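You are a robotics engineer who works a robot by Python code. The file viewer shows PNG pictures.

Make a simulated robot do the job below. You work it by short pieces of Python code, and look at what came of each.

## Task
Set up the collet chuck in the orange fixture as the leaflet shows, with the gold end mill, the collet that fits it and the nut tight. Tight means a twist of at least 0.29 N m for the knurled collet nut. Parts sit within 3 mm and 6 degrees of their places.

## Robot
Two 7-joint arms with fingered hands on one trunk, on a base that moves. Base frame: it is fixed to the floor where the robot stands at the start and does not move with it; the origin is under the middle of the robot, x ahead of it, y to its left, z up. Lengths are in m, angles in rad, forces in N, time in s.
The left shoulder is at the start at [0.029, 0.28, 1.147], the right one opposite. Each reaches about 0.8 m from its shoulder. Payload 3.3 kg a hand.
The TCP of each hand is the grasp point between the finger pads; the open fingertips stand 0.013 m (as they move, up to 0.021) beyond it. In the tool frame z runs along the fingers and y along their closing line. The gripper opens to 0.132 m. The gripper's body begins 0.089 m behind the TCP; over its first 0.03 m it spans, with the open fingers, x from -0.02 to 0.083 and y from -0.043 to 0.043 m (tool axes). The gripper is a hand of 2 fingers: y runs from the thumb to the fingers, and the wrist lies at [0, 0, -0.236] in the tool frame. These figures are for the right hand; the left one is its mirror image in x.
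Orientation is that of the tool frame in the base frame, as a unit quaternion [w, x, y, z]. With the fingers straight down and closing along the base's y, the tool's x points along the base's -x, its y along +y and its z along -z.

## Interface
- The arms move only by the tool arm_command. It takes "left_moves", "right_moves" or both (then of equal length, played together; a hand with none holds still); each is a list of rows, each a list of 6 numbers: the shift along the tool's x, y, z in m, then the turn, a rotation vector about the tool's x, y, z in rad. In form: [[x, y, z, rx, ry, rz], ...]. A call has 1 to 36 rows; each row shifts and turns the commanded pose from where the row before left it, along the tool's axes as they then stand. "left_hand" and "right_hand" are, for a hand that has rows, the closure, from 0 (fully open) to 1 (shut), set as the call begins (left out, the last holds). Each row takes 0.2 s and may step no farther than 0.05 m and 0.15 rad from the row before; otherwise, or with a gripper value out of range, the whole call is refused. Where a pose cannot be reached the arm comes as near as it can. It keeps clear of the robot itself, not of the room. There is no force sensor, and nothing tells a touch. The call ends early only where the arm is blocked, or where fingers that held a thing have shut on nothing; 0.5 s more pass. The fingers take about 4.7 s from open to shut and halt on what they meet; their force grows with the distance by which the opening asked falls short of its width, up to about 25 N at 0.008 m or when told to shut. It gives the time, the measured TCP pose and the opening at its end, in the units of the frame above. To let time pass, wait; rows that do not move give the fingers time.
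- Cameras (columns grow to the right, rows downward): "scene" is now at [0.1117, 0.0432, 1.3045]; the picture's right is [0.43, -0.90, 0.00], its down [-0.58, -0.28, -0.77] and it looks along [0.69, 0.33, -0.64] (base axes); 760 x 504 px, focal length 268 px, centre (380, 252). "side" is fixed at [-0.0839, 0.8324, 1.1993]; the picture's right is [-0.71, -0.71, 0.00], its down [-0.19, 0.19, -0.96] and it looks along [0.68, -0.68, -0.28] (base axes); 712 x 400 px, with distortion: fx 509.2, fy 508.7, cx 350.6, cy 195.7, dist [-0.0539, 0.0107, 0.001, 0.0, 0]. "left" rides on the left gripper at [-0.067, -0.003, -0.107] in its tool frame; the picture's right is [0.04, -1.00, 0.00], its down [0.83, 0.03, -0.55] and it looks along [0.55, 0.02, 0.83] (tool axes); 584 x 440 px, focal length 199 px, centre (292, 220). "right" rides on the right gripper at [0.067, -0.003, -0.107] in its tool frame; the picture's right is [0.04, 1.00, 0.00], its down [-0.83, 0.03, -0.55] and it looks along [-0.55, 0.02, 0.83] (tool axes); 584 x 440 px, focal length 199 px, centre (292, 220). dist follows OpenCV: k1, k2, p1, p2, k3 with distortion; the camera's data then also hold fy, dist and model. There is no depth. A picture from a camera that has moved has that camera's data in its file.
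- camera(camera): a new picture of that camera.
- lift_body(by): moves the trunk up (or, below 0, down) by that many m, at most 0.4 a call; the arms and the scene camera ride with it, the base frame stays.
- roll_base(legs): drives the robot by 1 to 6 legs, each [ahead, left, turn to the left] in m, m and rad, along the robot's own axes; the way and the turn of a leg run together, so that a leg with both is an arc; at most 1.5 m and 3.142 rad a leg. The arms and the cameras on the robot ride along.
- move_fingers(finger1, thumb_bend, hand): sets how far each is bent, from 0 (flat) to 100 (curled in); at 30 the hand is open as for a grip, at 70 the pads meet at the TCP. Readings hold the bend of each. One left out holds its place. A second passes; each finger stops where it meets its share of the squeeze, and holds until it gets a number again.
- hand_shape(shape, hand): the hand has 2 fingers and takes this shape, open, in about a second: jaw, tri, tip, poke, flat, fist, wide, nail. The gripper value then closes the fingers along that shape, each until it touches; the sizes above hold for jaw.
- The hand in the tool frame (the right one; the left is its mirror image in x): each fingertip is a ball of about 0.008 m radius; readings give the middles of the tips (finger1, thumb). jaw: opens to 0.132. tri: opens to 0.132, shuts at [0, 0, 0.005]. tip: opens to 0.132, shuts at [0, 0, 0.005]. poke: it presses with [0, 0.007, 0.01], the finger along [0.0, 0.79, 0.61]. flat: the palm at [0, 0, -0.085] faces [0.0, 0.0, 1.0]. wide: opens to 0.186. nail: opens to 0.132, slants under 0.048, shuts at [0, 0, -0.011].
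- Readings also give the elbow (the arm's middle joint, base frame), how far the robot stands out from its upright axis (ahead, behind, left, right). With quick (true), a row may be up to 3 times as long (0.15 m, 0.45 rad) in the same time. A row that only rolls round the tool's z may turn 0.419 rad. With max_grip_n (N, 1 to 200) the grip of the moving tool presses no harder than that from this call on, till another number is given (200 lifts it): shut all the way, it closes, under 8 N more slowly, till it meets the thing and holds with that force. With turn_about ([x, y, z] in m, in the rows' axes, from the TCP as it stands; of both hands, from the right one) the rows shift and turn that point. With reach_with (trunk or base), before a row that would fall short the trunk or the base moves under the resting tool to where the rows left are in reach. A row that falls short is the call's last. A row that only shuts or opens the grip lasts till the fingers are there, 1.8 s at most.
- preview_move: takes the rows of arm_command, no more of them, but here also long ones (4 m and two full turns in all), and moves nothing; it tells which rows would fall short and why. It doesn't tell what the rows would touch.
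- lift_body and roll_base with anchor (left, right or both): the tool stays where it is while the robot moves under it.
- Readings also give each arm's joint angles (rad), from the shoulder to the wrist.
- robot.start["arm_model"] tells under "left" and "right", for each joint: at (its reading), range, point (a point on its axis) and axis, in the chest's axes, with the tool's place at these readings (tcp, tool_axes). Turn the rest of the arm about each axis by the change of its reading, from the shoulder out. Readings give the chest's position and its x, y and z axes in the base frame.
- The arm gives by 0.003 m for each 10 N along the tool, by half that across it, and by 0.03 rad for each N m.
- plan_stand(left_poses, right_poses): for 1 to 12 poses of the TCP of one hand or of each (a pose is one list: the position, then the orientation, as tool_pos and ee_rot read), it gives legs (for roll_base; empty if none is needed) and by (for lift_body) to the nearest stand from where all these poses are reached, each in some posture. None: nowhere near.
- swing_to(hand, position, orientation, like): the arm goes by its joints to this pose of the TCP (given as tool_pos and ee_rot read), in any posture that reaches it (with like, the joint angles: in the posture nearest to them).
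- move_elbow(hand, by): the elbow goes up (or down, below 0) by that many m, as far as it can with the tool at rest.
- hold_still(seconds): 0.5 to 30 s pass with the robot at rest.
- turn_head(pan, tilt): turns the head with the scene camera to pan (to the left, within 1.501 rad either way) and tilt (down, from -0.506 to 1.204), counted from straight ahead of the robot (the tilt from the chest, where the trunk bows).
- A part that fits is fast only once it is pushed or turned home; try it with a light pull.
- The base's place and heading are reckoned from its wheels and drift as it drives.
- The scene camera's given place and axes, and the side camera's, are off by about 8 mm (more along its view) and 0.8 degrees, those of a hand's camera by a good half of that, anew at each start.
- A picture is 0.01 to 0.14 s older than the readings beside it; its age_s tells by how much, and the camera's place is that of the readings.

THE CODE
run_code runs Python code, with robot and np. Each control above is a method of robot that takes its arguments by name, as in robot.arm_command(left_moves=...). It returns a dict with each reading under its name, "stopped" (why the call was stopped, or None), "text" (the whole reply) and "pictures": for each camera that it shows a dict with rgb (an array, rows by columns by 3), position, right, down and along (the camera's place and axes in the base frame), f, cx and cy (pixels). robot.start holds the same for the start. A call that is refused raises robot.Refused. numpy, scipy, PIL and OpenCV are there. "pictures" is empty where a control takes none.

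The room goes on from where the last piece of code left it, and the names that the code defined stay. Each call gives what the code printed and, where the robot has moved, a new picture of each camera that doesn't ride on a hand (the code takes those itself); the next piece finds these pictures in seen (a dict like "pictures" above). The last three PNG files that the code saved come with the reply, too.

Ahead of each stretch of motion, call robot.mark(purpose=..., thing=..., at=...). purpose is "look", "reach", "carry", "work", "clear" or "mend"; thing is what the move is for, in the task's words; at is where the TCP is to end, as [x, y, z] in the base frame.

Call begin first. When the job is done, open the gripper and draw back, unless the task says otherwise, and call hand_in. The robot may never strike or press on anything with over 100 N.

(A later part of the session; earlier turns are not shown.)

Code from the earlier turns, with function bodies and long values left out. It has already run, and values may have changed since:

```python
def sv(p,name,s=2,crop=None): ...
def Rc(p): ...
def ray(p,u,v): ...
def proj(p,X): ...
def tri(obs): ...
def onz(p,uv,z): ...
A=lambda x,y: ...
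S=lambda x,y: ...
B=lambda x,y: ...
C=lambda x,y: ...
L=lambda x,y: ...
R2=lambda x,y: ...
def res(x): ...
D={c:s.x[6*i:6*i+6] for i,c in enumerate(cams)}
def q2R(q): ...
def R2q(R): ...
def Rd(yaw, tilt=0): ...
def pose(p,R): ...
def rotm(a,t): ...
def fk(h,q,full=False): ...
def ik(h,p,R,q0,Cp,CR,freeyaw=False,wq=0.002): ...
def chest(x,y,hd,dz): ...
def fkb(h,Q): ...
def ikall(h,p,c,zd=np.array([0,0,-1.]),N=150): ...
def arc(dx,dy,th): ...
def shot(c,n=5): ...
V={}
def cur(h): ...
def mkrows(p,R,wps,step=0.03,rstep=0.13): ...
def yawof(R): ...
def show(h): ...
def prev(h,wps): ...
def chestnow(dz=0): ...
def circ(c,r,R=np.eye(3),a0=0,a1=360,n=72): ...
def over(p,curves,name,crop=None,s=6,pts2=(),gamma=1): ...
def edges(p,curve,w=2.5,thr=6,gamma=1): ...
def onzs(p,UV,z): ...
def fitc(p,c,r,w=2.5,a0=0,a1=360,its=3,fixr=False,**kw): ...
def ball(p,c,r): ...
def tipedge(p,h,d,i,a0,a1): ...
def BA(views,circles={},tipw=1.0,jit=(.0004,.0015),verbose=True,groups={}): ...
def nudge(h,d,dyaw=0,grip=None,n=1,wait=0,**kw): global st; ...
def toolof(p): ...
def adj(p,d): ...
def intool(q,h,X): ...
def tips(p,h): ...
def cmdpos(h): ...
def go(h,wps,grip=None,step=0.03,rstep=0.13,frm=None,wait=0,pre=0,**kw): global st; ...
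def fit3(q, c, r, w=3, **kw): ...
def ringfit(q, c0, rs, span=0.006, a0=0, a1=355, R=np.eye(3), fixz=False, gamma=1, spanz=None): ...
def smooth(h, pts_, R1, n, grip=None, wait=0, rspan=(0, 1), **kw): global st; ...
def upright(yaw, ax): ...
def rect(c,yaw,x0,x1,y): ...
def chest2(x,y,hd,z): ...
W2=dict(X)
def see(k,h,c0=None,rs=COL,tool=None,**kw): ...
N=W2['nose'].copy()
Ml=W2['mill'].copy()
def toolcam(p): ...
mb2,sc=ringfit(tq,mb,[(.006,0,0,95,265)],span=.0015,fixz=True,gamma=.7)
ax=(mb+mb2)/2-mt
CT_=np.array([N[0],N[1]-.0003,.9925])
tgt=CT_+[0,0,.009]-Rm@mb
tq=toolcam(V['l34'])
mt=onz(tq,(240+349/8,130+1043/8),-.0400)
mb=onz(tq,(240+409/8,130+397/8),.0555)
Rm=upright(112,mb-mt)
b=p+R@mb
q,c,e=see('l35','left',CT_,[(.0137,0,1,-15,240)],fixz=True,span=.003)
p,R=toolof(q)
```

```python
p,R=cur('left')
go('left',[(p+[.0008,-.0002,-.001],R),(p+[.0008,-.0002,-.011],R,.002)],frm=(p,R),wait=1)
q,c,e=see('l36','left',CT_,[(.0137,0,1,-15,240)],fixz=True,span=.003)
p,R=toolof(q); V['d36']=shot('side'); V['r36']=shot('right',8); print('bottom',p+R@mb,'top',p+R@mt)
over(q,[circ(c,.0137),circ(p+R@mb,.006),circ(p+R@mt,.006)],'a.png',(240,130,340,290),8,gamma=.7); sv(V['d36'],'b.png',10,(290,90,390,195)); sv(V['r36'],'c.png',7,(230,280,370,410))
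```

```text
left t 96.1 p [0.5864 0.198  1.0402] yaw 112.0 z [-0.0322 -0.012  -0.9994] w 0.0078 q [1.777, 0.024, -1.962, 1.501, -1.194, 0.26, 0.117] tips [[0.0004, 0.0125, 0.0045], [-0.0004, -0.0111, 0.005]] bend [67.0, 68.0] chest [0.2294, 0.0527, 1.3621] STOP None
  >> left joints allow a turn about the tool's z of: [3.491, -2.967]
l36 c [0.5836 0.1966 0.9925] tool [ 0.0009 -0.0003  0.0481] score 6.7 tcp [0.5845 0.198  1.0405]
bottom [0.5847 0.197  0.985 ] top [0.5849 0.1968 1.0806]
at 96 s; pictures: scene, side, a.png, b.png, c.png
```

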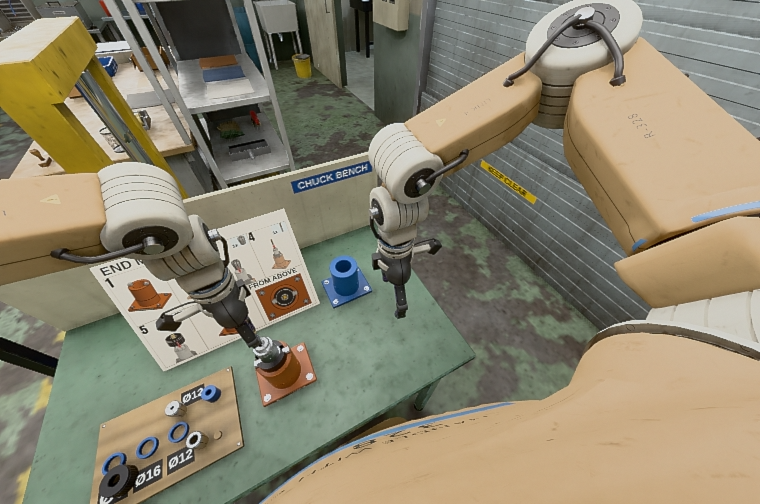

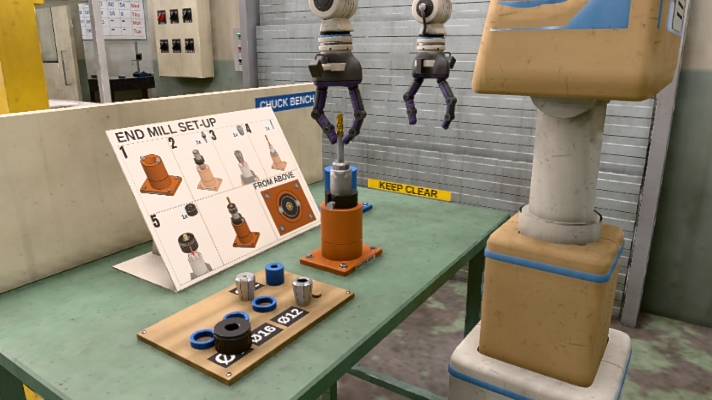

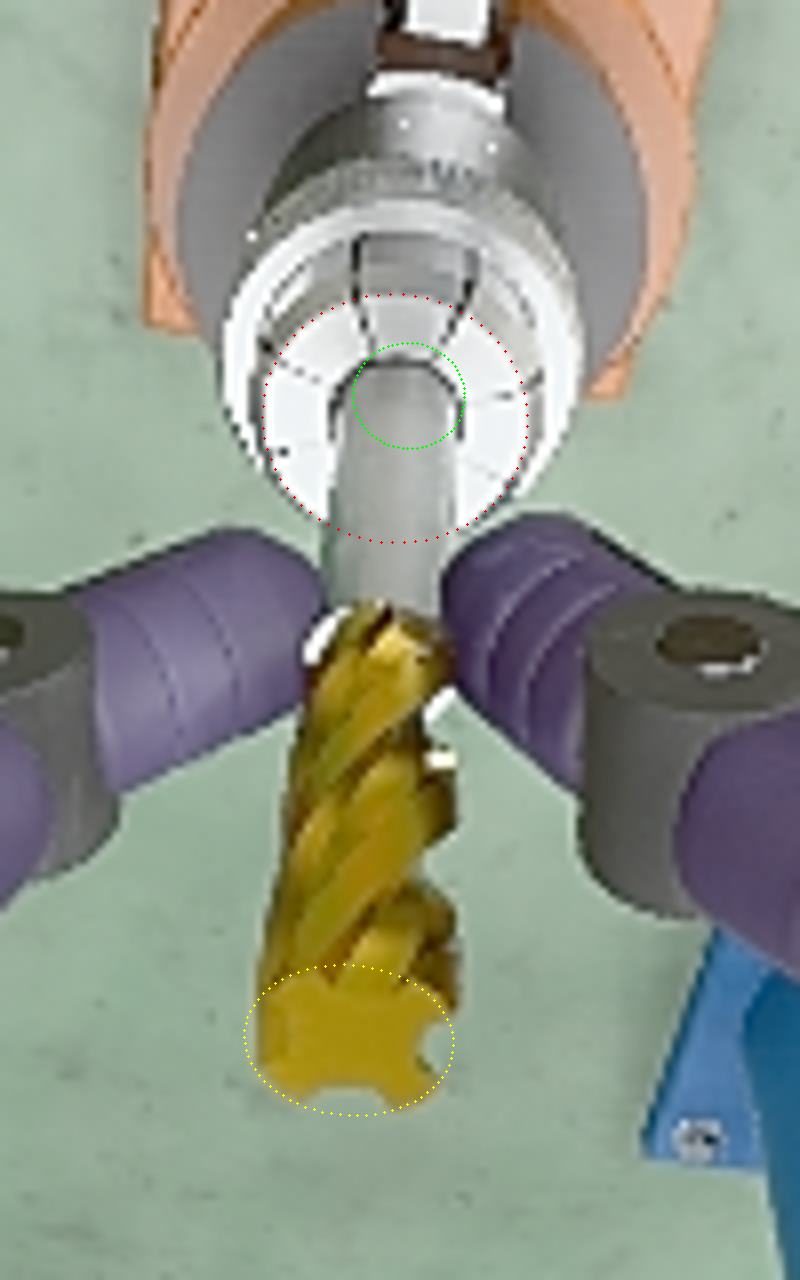

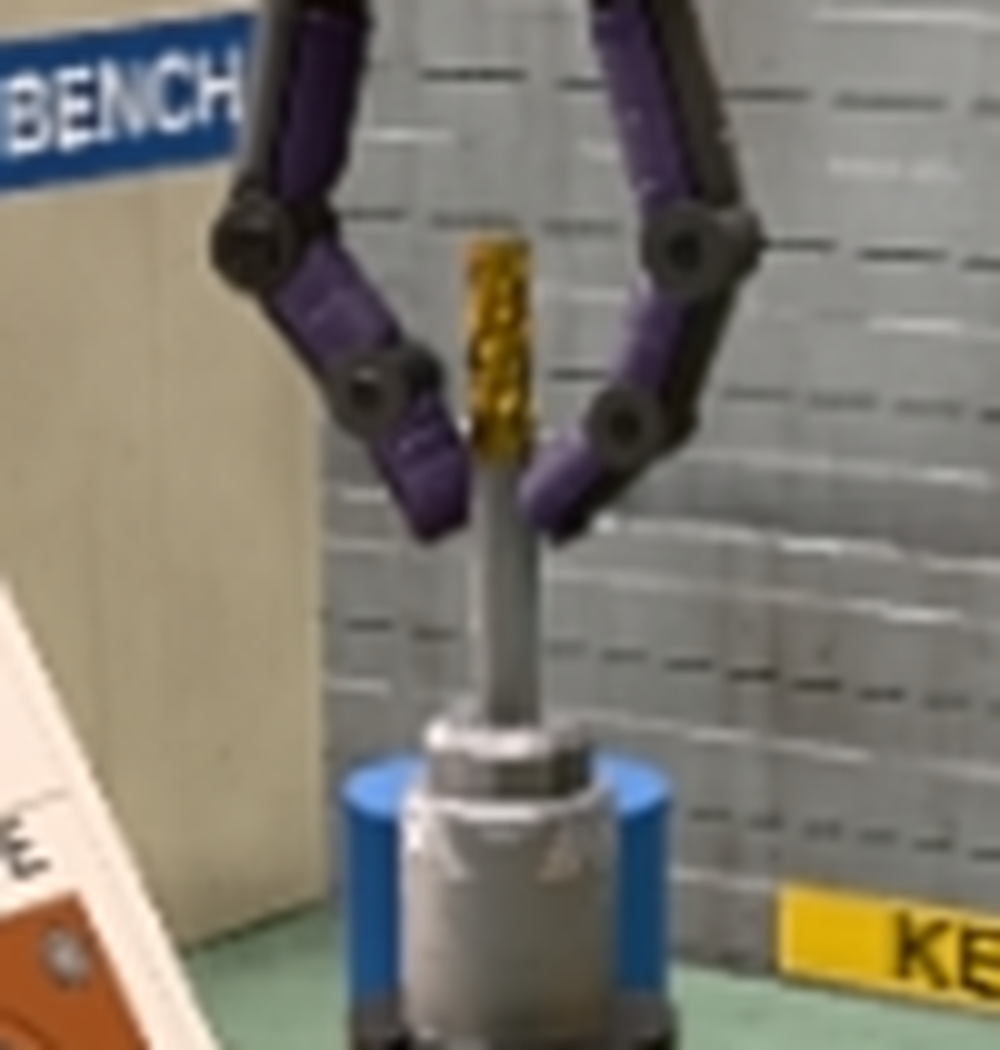

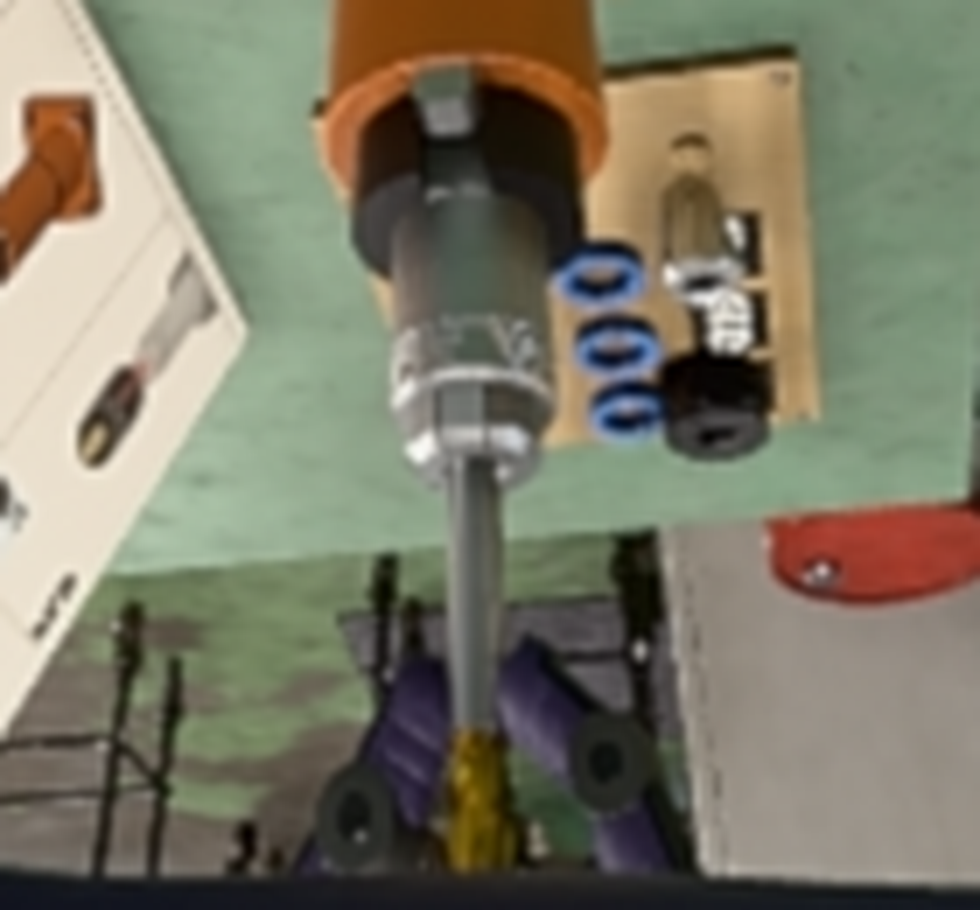

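```python
p,R=cur('left')
go('left',[(p+[-.0006,-.0002,-.004],R),(p+[-.0006,-.0002,-.028],R,.005),(p+[-.0006,-.0002,-.0345],R,.0033)],frm=(p,R),wait=1)
q,c,e=see('l37','left',CT_,[(.0137,0,1,50,175)],fixz=True,span=.003)
p,R=toolof(q); V['d37']=shot('side'); V['r37']=shot('right',8); print('bottom',p+R@mb,'top',p+R@mt,cmdpos('left'))
over(q,[circ(c,.0137),circ(p+R@mt,.006)],'a.png',(240,130,340,290),8,gamma=.7); sv(V['d37'],'b.png',10,(290,90,390,195)); sv(V['r37'],'c.png',7,(230,280,370,410))
```

```text
left t 98.0 p [0.5857 0.1985 1.0066] yaw 111.9 z [-0.0317 -0.0148 -0.9994] w 0.0088 q [1.698, 0.007, -2.002, 1.454, -1.152, 0.202, 0.094] tips [[0.0004, 0.0125, 0.0045], [-0.0004, -0.0111, 0.005]] bend [67.0, 68.0] chest [0.2278, 0.0532, 1.3633] STOP None
  >> left joints allow a turn about the tool's z of: [3.316, -2.967]
l37 c [0.5847 0.1968 0.9925] tool [ 0.0003 -0.0006  0.015 ] score 3.4 tcp [0.5844 0.1971 1.0075]
bottom [0.5849 0.196  0.952 ] top [0.5846 0.1959 1.0476] [0.5839 0.1978 1.0048]
at 98 s; pictures: scene, side, a.png, b.png, c.png
```

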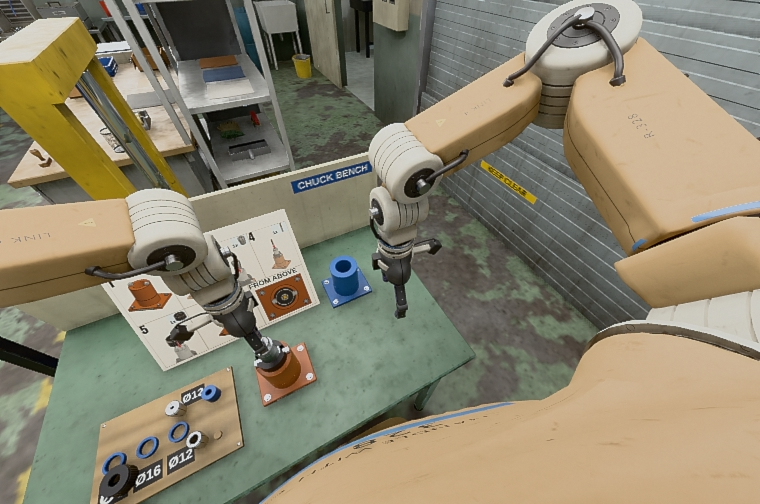

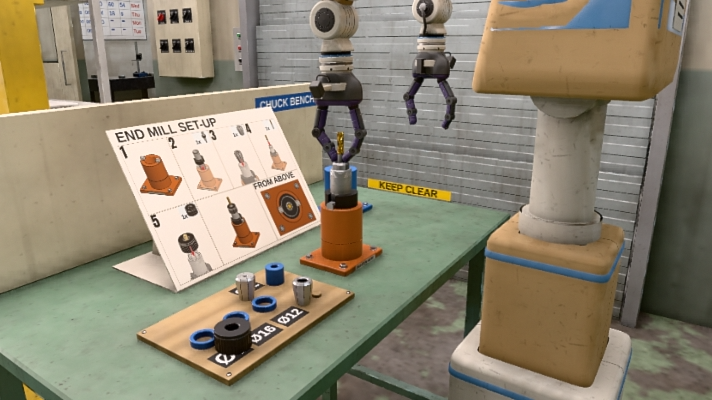

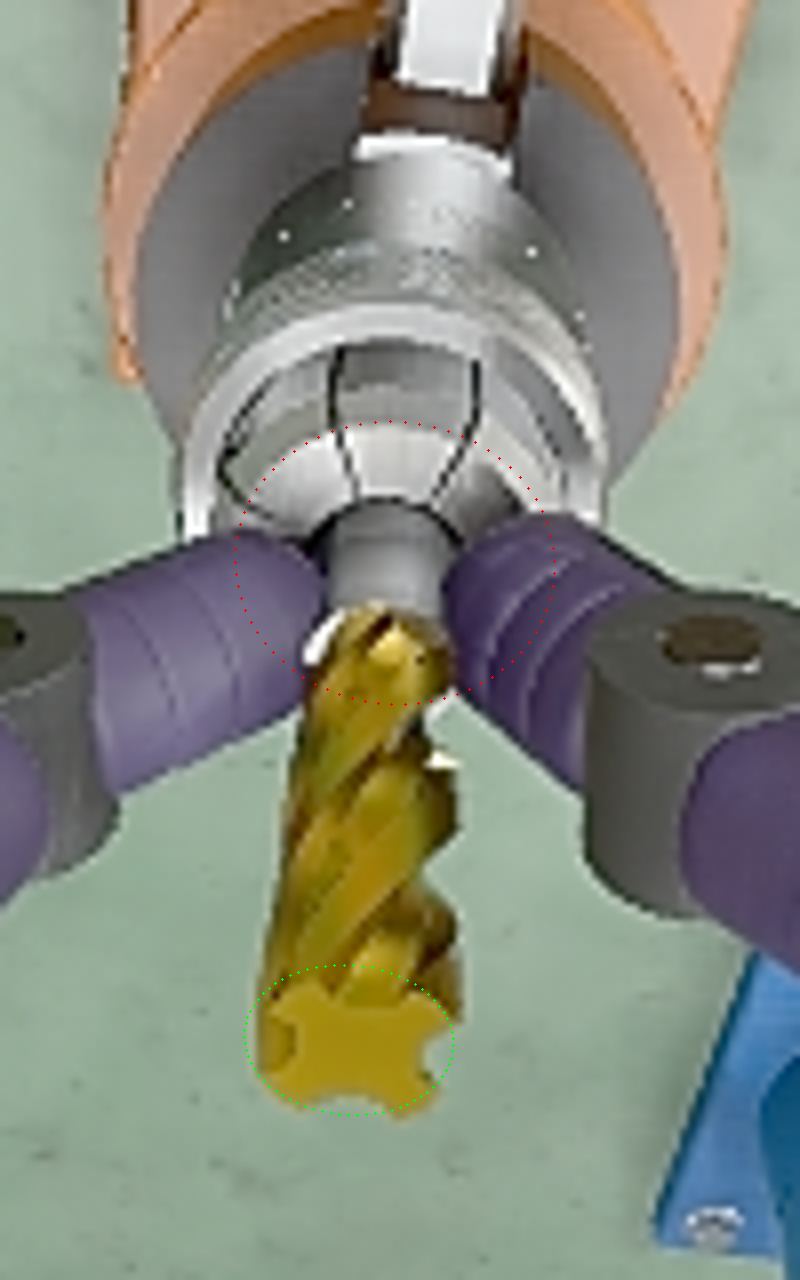

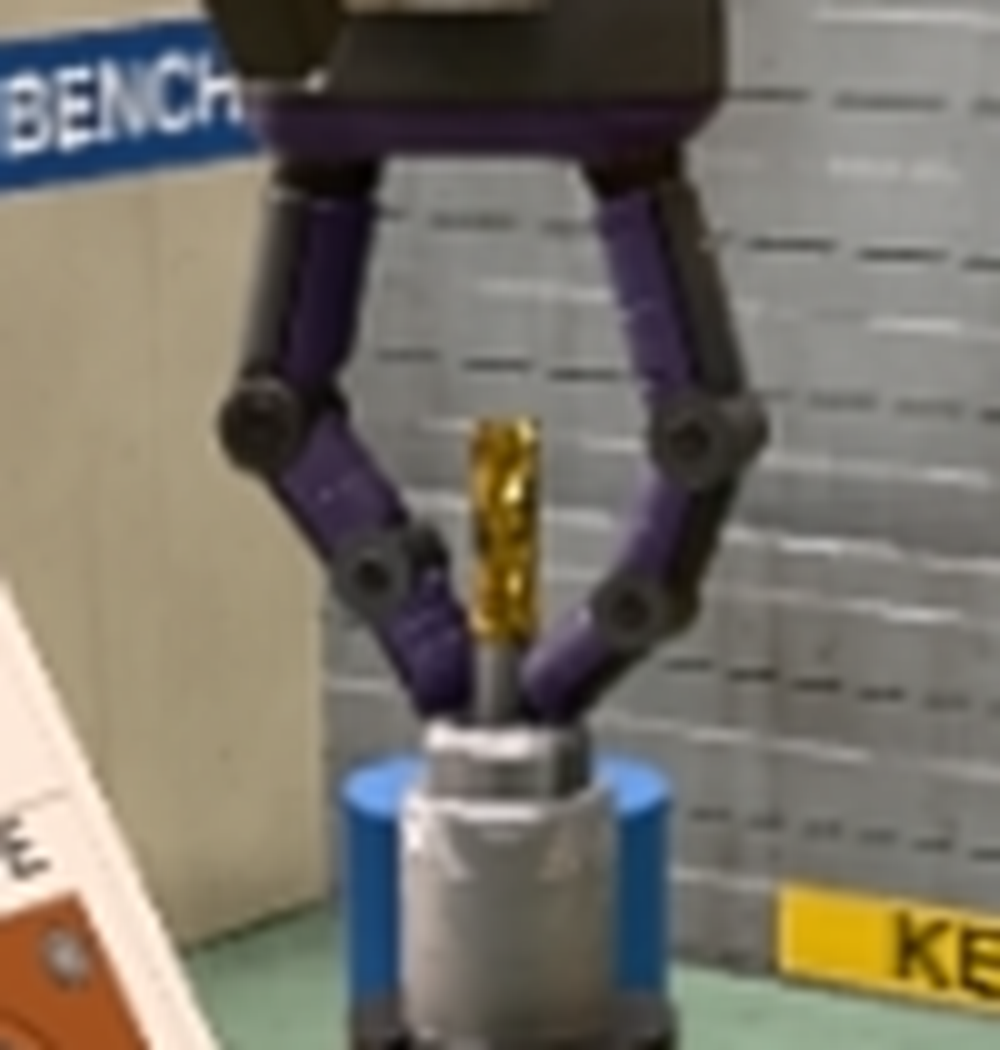

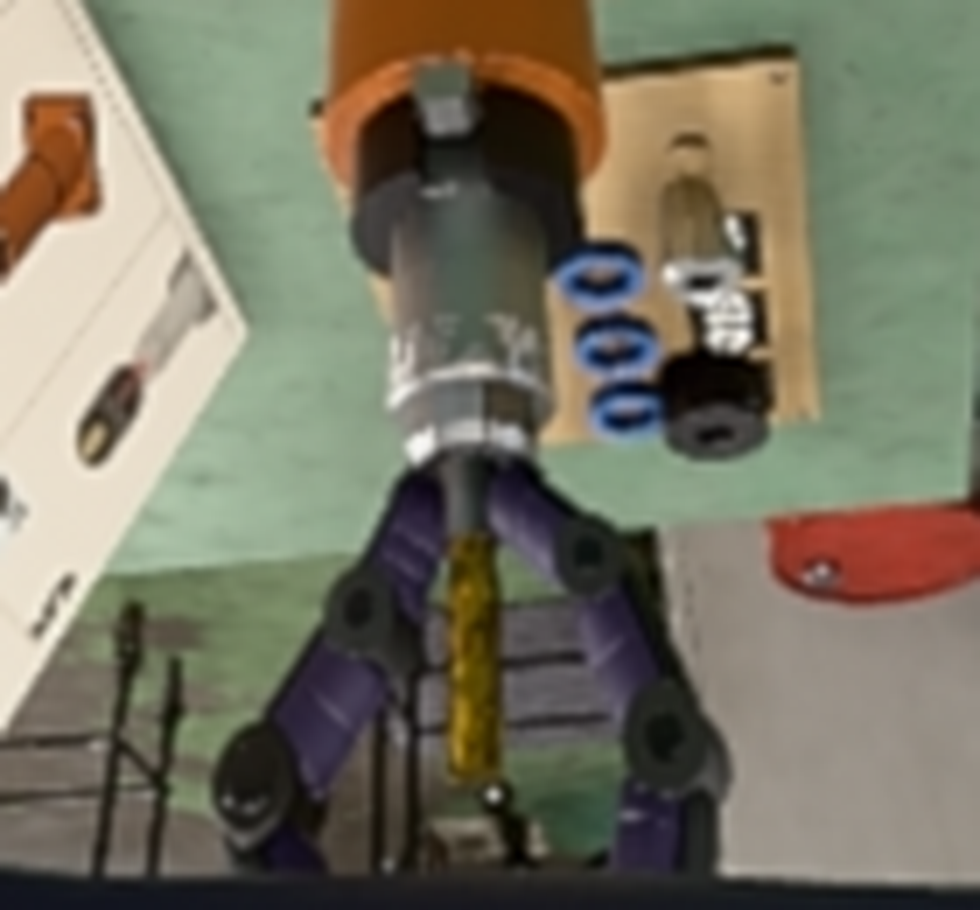

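```python
Nu=W2['nut'].copy()
robot.mark(purpose='clear',thing='gold end mill',at=[.56,.26,1.025])
nudge('left',[0,0,0],grip=0.72)
V['d38']=shot('side'); V['l38']=shot('left')
robot.mark(purpose='reach',thing='knurled collet nut',at=[Nu[0],Nu[1],.83])
smooth('left',[[.577,.214,1.018],[.55,.28,1.02],[.485,.45,.94],[Nu[0],Nu[1],.866]],Rd(215),21,grip=0.42,wait=2,rspan=(.3,.98))
NUT=[(.0243,0,0),(.0102,0,-1)]
q,c,e=see('l39','left',Nu,NUT,fixz=True,span=.004,gamma=.6)
V['d39']=shot('side'); V['r39']=shot('right',8)
over(q,[circ(c,.0243),circ(c,.0102)]+[ball(q,t,.008) for t in tips(q,'left')],'a.png',(190,100,400,270),6,gamma=.7); sv(V['d39'],'b.png',10,(290,110,390,215)); sv(V['d39'],'c.png',10,(180,270,290,365))
```

```text
left t 99.6 p [0.5842 0.1985 1.004 ] yaw 112.0 z [-0.0317 -0.0148 -0.9994] w 0.0388 q [1.693, 0.005, -2.005, 1.452, -1.148, 0.199, 0.094] tips [[-0.0001, 0.0269, 0.0052], [0.0, -0.0266, 0.0044]] bend [59.0, 58.0] chest [0.2299, 0.0529, 1.3624] STOP None
  >> left joints allow a turn about the tool's z of: [3.316, -2.967]
left t 105.1 p [0.4581 0.5206 0.8665] yaw -145.1 z [ 0.0013  0.0025 -1.    ] w 0.076 q [1.346, 0.986, -2.114, 1.639, -0.841, -0.175, 1.059] tips [[0.0005, 0.0459, 0.0053], [-0.0001, -0.0476, 0.0045]] bend [47.0, 48.0] chest [0.2275, 0.0552, 1.3635] STOP None
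  >> left joints allow a turn about the tool's z of: [4.189, -2.094]
l39 c [0.4587 0.522  0.837 ] tool [ 0.0016 -0.0011  0.0288] score 10.6 tcp [0.4579 0.5201 0.8659]
at 105 s; pictures: scene, side, a.png, b.png, c.png
```

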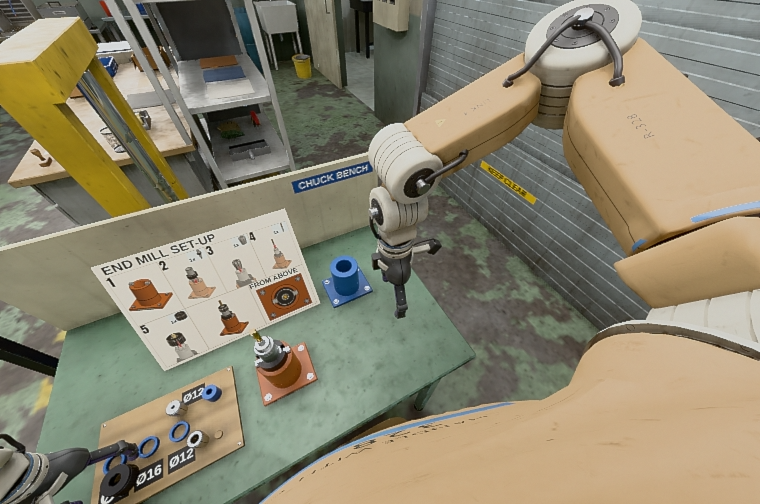

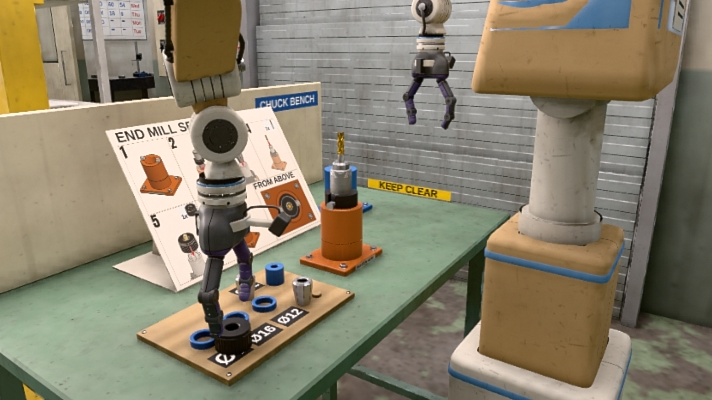

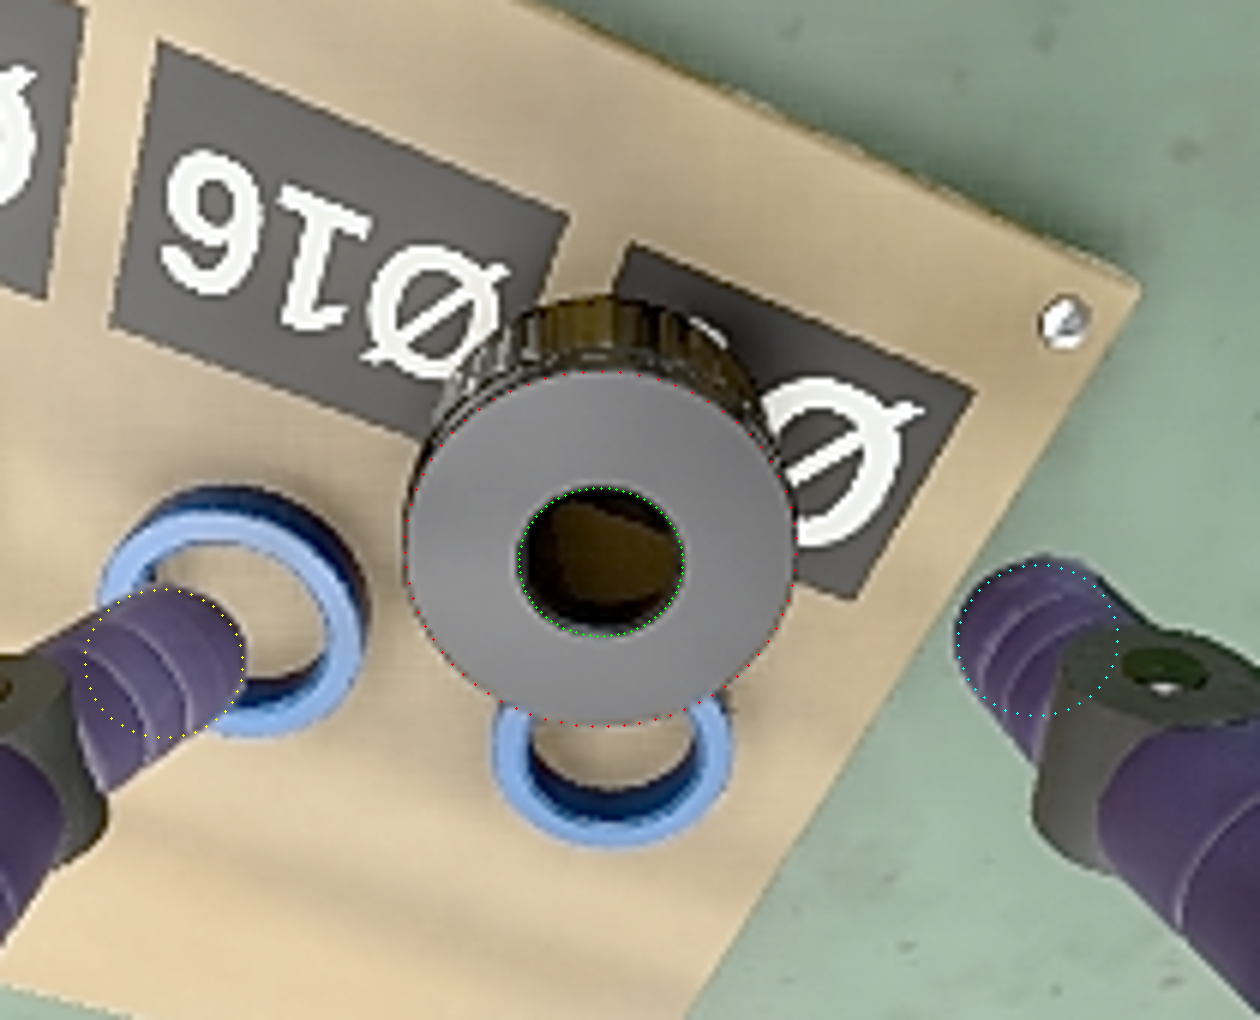

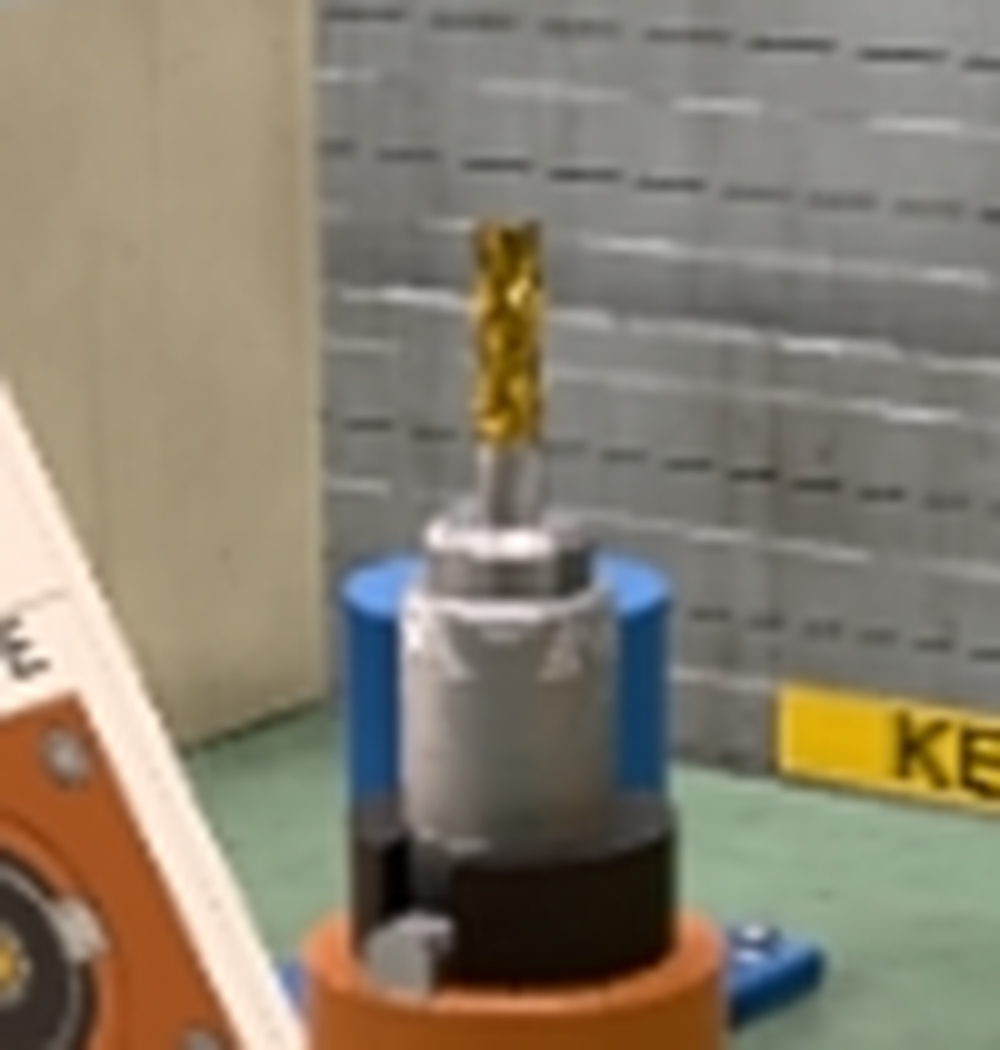

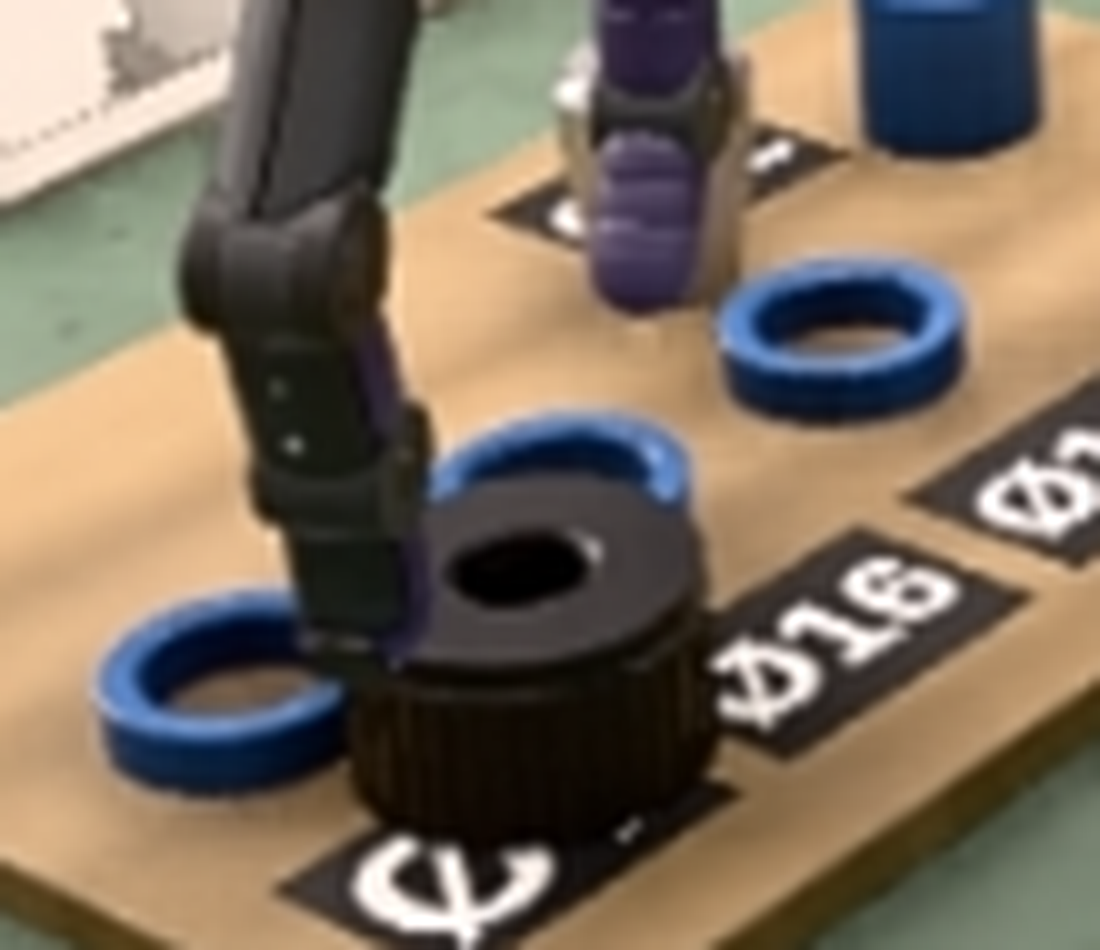

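```python
p,R=toolof(q); print(cmdpos('left'))
Rn=Rd(205); tgt=np.array([c[0],c[1],.831])-Rn@[.0003,-.0009,0]; print(tgt)
smooth('left',[(tgt+np.array([Nu[0],Nu[1],.831])-Rn@[.0003,-.0009,0])/2],Rn,5,wait=3)
q,c,e=see('l40','left',Nu,NUT,fixz=True,span=.004,gamma=.6)
c2,r2,_,sd=fitc(q,c,.0243,w=1.5,gamma=.6); c3,r3,_,sd3=fitc(q,c,.0102,w=1.5,gamma=.6); print(intool(q,'left',c2),r2,sd,intool(q,'left',c3),r3,sd3)
over(q,[circ(c,.0243),circ(c,.0102)]+[ball(q,t,.008) for t in tips(q,'left')],'a.png',(190,120,400,290),6,gamma=.7)
```

```text
[0.4586 0.5209 0.8659]
[0.4588 0.5211 0.831 ]
left t 106.8 p [0.4598 0.5202 0.8314] yaw -154.9 z [ 0.0039  0.0009 -1.    ] w 0.076 q [1.258, 0.916, -2.145, 1.522, -0.733, -0.157, 0.855] tips [[0.0005, 0.0459, 0.0053], [-0.0001, -0.0476, 0.0045]] bend [47.0, 48.0] chest [0.2276, 0.0551, 1.3635] STOP None
  >> left joints allow a turn about the tool's z of: [4.014, -2.269]
l40 c [0.4586 0.5219 0.837 ] tool [ 0.0016 -0.0027 -0.0052] score 8.4 tcp [0.4583 0.5187 0.8319]
[ 0.0018 -0.0028 -0.0052] 0.02462836724475123 0.00016498145854564825 [ 0.0018 -0.0027 -0.0052] 0.01057869703185039 8.911414698933044e-05
at 107 s; pictures: scene, side, a.png
```

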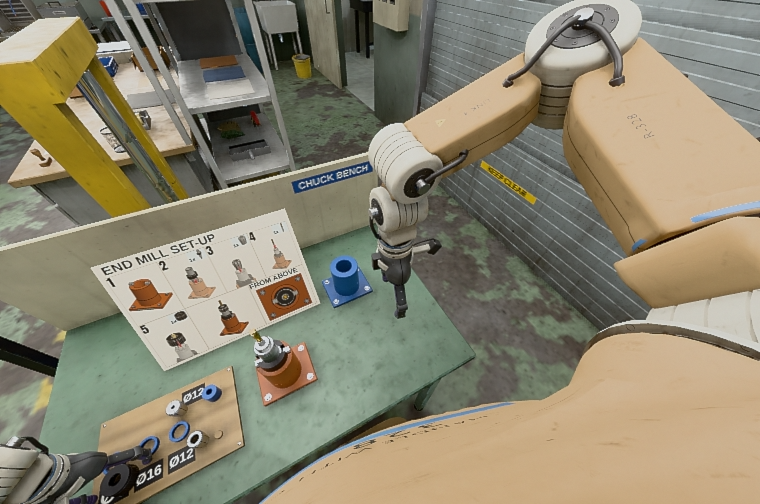

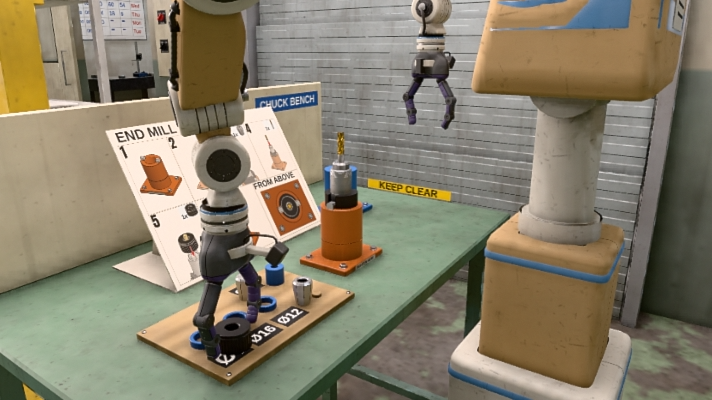

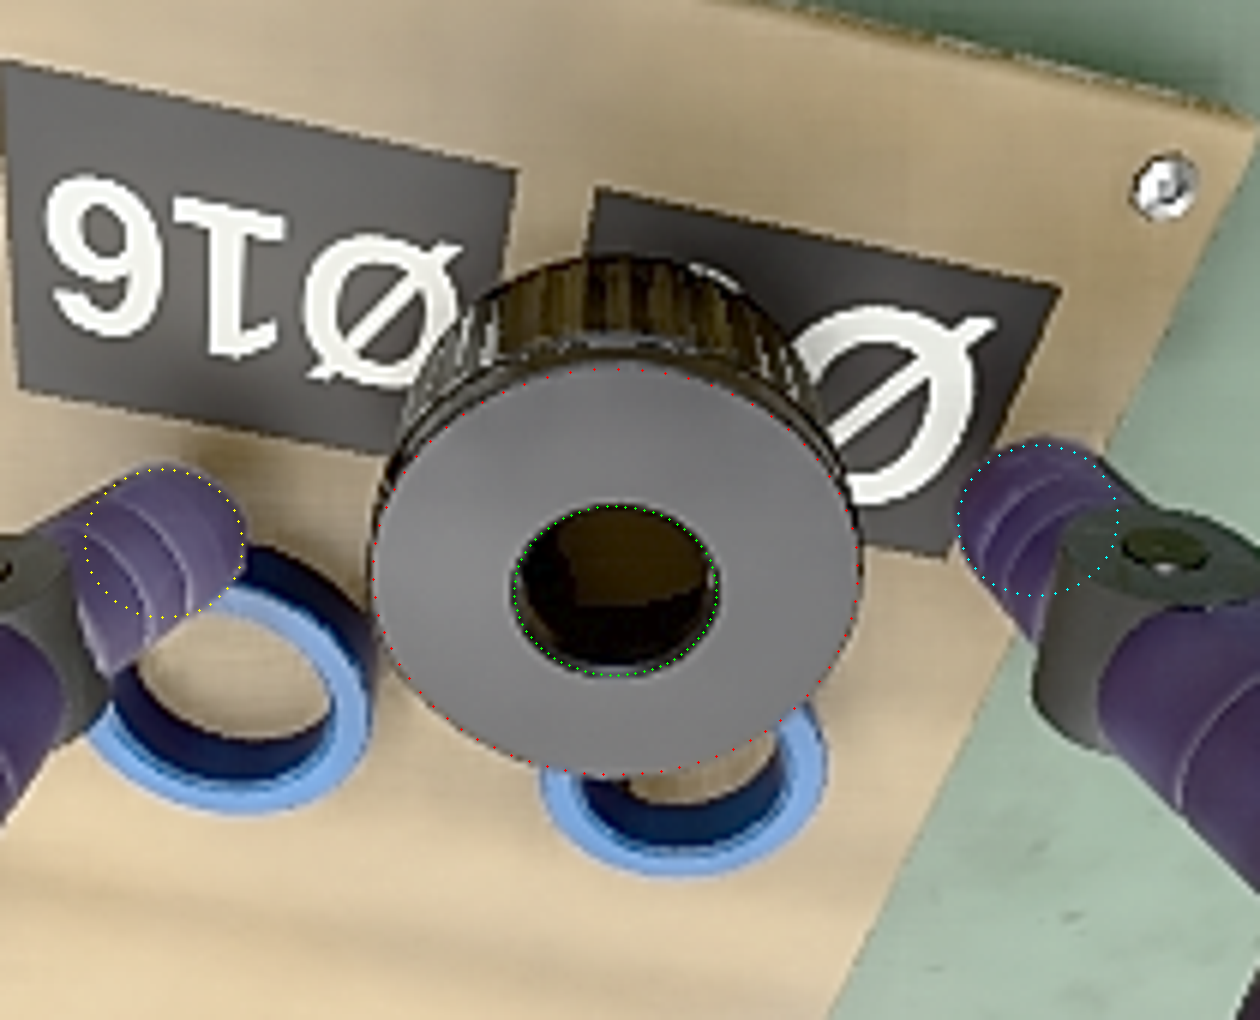

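```python
NUT=[(.0245,0,0),(.0105,0,-1)]
nudge('left',[.0001,.0014,-.001],grip=1.0,wait=10,max_grip_n=12)
q,c,e=see('l41','left',Nu,NUT,span=.003,gamma=.6)
if abs(e[0])<.002:
    robot.mark(purpose='carry',thing='knurled collet nut',at=[N[0],N[1],.992])
    nudge('left',[0,0,.018],n=3)
    q,c,e=see('l42','left',None,NUT,tool=e,span=.003,gamma=.6)
over(q,[circ(c,.0245),circ(c,.0105),circ(c-[0,0,.028],.0255)],'a.png',(190,120,400,290),6,gamma=.7); sv(shot('side'),'c.png',10,(180,270,290,365))
```

```text
left t 109.1 p [0.459  0.5209 0.8297] yaw -154.9 z [ 0.0015  0.0024 -1.    ] w 0.0446 q [1.257, 0.916, -2.145, 1.511, -0.73, -0.152, 0.848] tips [[-0.001, 0.0302, 0.0045], [0.0002, -0.0299, 0.0035]] bend [57.0, 57.0] chest [0.2276, 0.0553, 1.3635] STOP None
  >> left joints allow a turn about the tool's z of: [4.014, -2.269]
l41 c [0.4598 0.5213 0.8364] tool [ 0.0006 -0.0006 -0.0069] score 10.6 tcp [0.4595 0.5205 0.8294]
left t 110.1 p [0.4589 0.5218 0.8475] yaw -154.9 z [ 0.0015  0.0024 -1.    ] w 0.0446 q [1.302, 0.958, -2.135, 1.58, -0.78, -0.166, 0.86] tips [[-0.001, 0.0302, 0.0045], [0.0002, -0.0299, 0.0035]] bend [57.0, 57.0] chest [0.2276, 0.0553, 1.3635] STOP None
  >> left joints allow a turn about the tool's z of: [4.014, -2.269]
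l42 c [0.4564 0.5219 0.8548] tool [ 0.0005 -0.0005 -0.0069] score 9.6 tcp [0.4561 0.5213 0.8479]
at 110 s; pictures: scene, side, a.png, c.png
```

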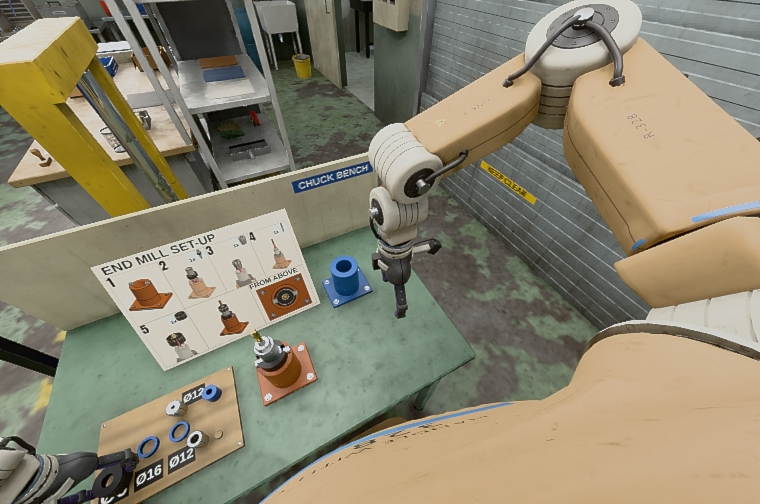

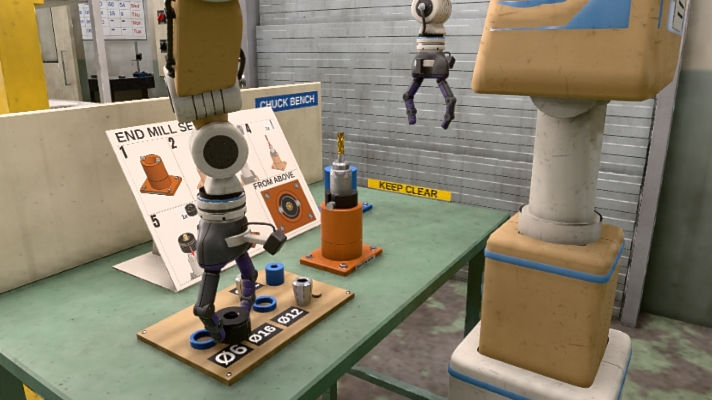

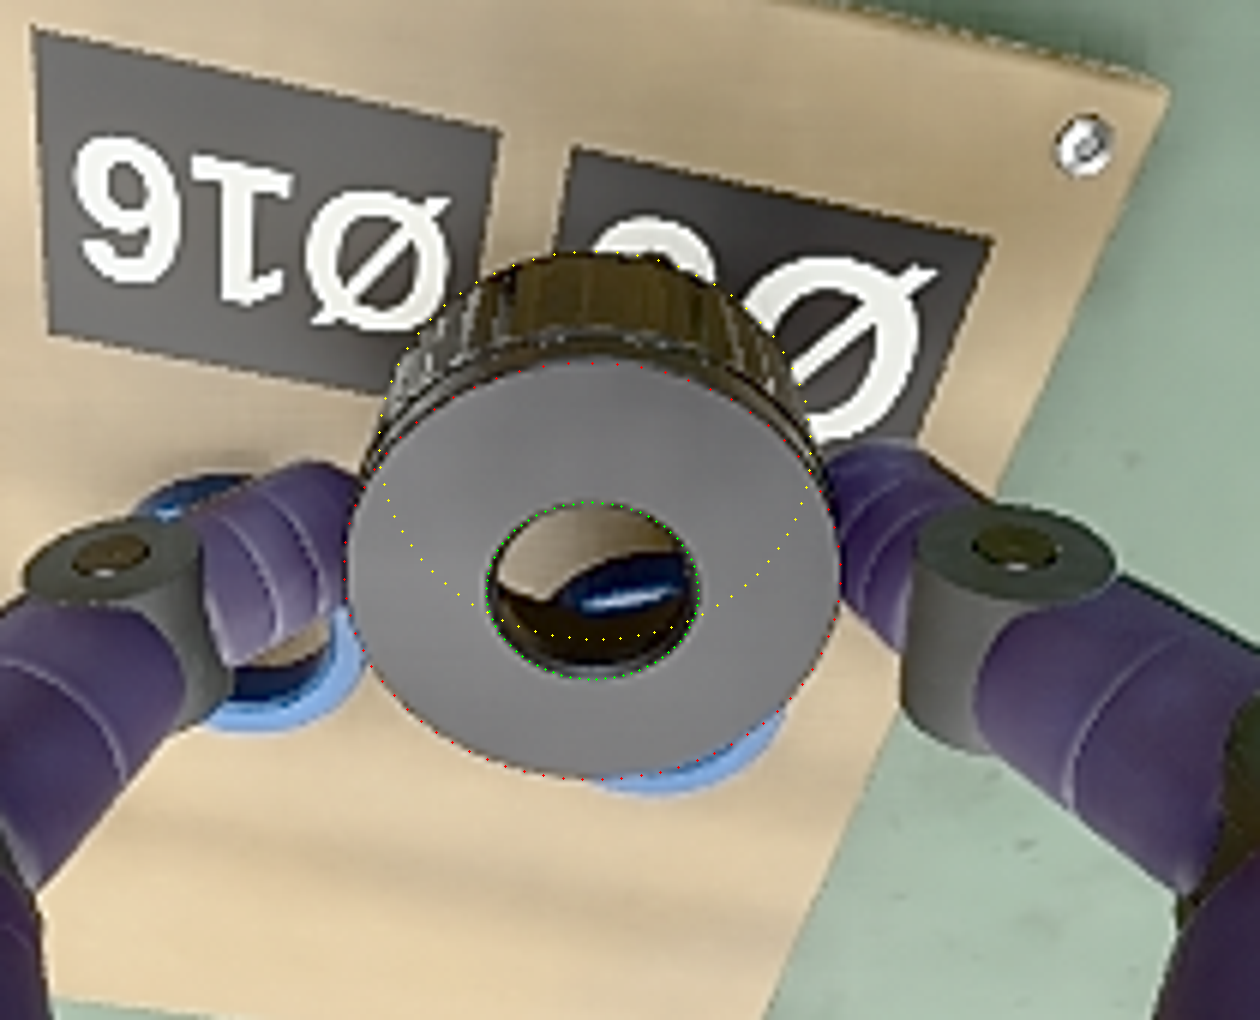

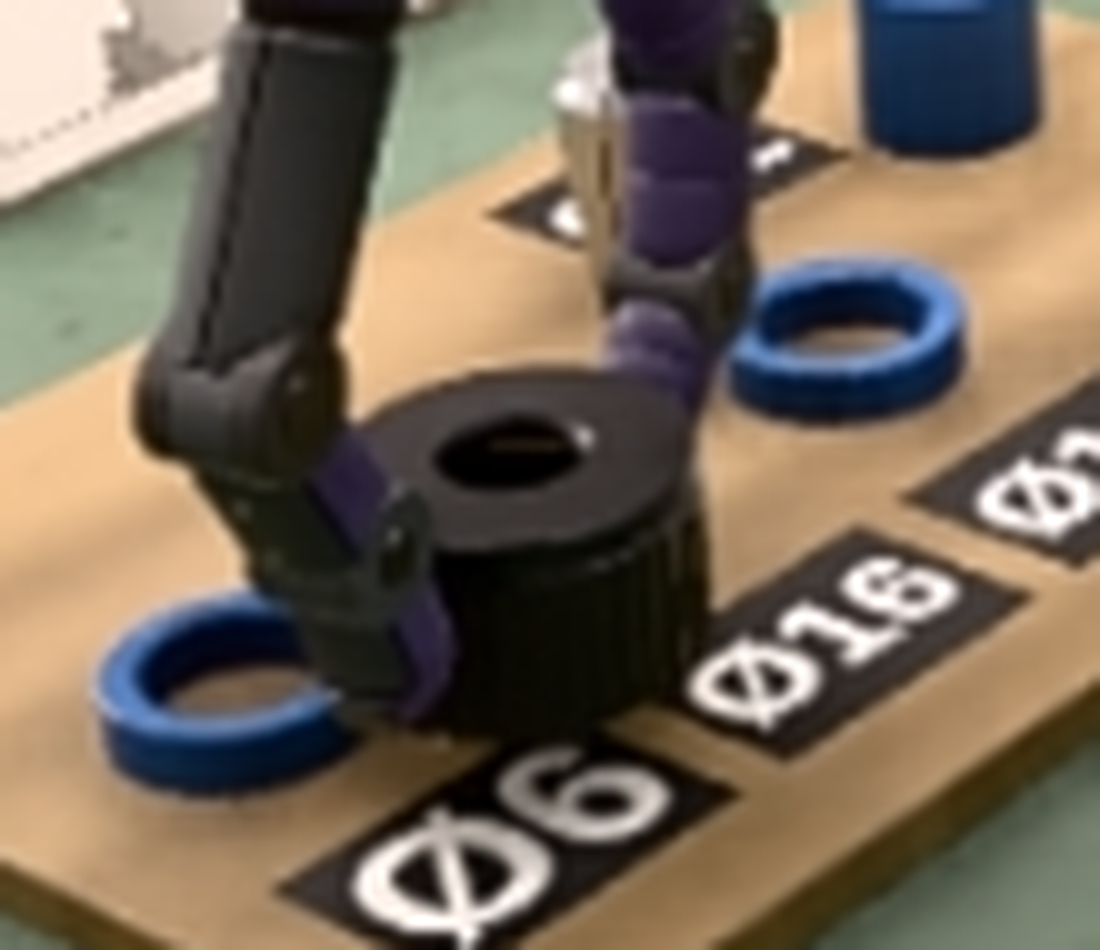

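```python
en=e.copy(); Rn=Rd(262); N=np.array([.5838,.1973,.9818]); tgt=np.array([N[0],N[1],1.079])-Rn@[en[0],en[1],0]
smooth('left',[[.464,.505,.91],[.51,.39,1.04],[.565,.25,1.097],tgt],Rn,19,wait=2)
q,c,e=see('l43','left',None,NUT,tool=en,span=.003,gamma=.6)
V['d43']=shot('side'); V['r43']=shot('right',8)
co,sc=ringfit(q,np.array([.5835,.1976,.9115]),[(.0397,0,0,185,340)],span=.003,fixz=True); print('fixture',co,sc)
cn,sc=ringfit(q,N,[(.01925,0,1,205,320),(.0159,0,0,220,305)],fixz=True,span=.003); print('nose',cn,sc)
over(q,[circ(c,.0245),circ(c,.0105),circ(c-[0,0,.028],.0255),circ(co,.0397),circ(cn,.01925)],'a.png',(210,90,380,270),7,gamma=.7); sv(V['d43'],'b.png',10,(290,90,390,195)); sv(V['r43'],'c.png',7,(230,280,370,410))
```

```text
left t 115.2 p [0.5845 0.1979 1.0794] yaw -98.1 z [ 0.0011 -0.0043 -1.    ] w 0.0446 q [1.878, 0.038, -1.923, 1.578, -1.227, 0.297, 2.791] tips [[-0.001, 0.0302, 0.0045], [0.0002, -0.0299, 0.0035]] bend [57.0, 57.0] chest [0.2283, 0.0544, 1.364] STOP None
  >> left joints allow a turn about the tool's z of: [6.109, -0.175]
l43 c [0.5837 0.1961 1.088 ] tool [-0.0008 -0.0007 -0.0082] score 7.4 tcp [0.5845 0.1968 1.0798]
fixture [0.5814 0.1979 0.9115] 3.0239374946850286
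nose [0.5834 0.199  0.9818] 9.69191708601701
at 115 s; pictures: scene, side, a.png, b.png, c.png
```

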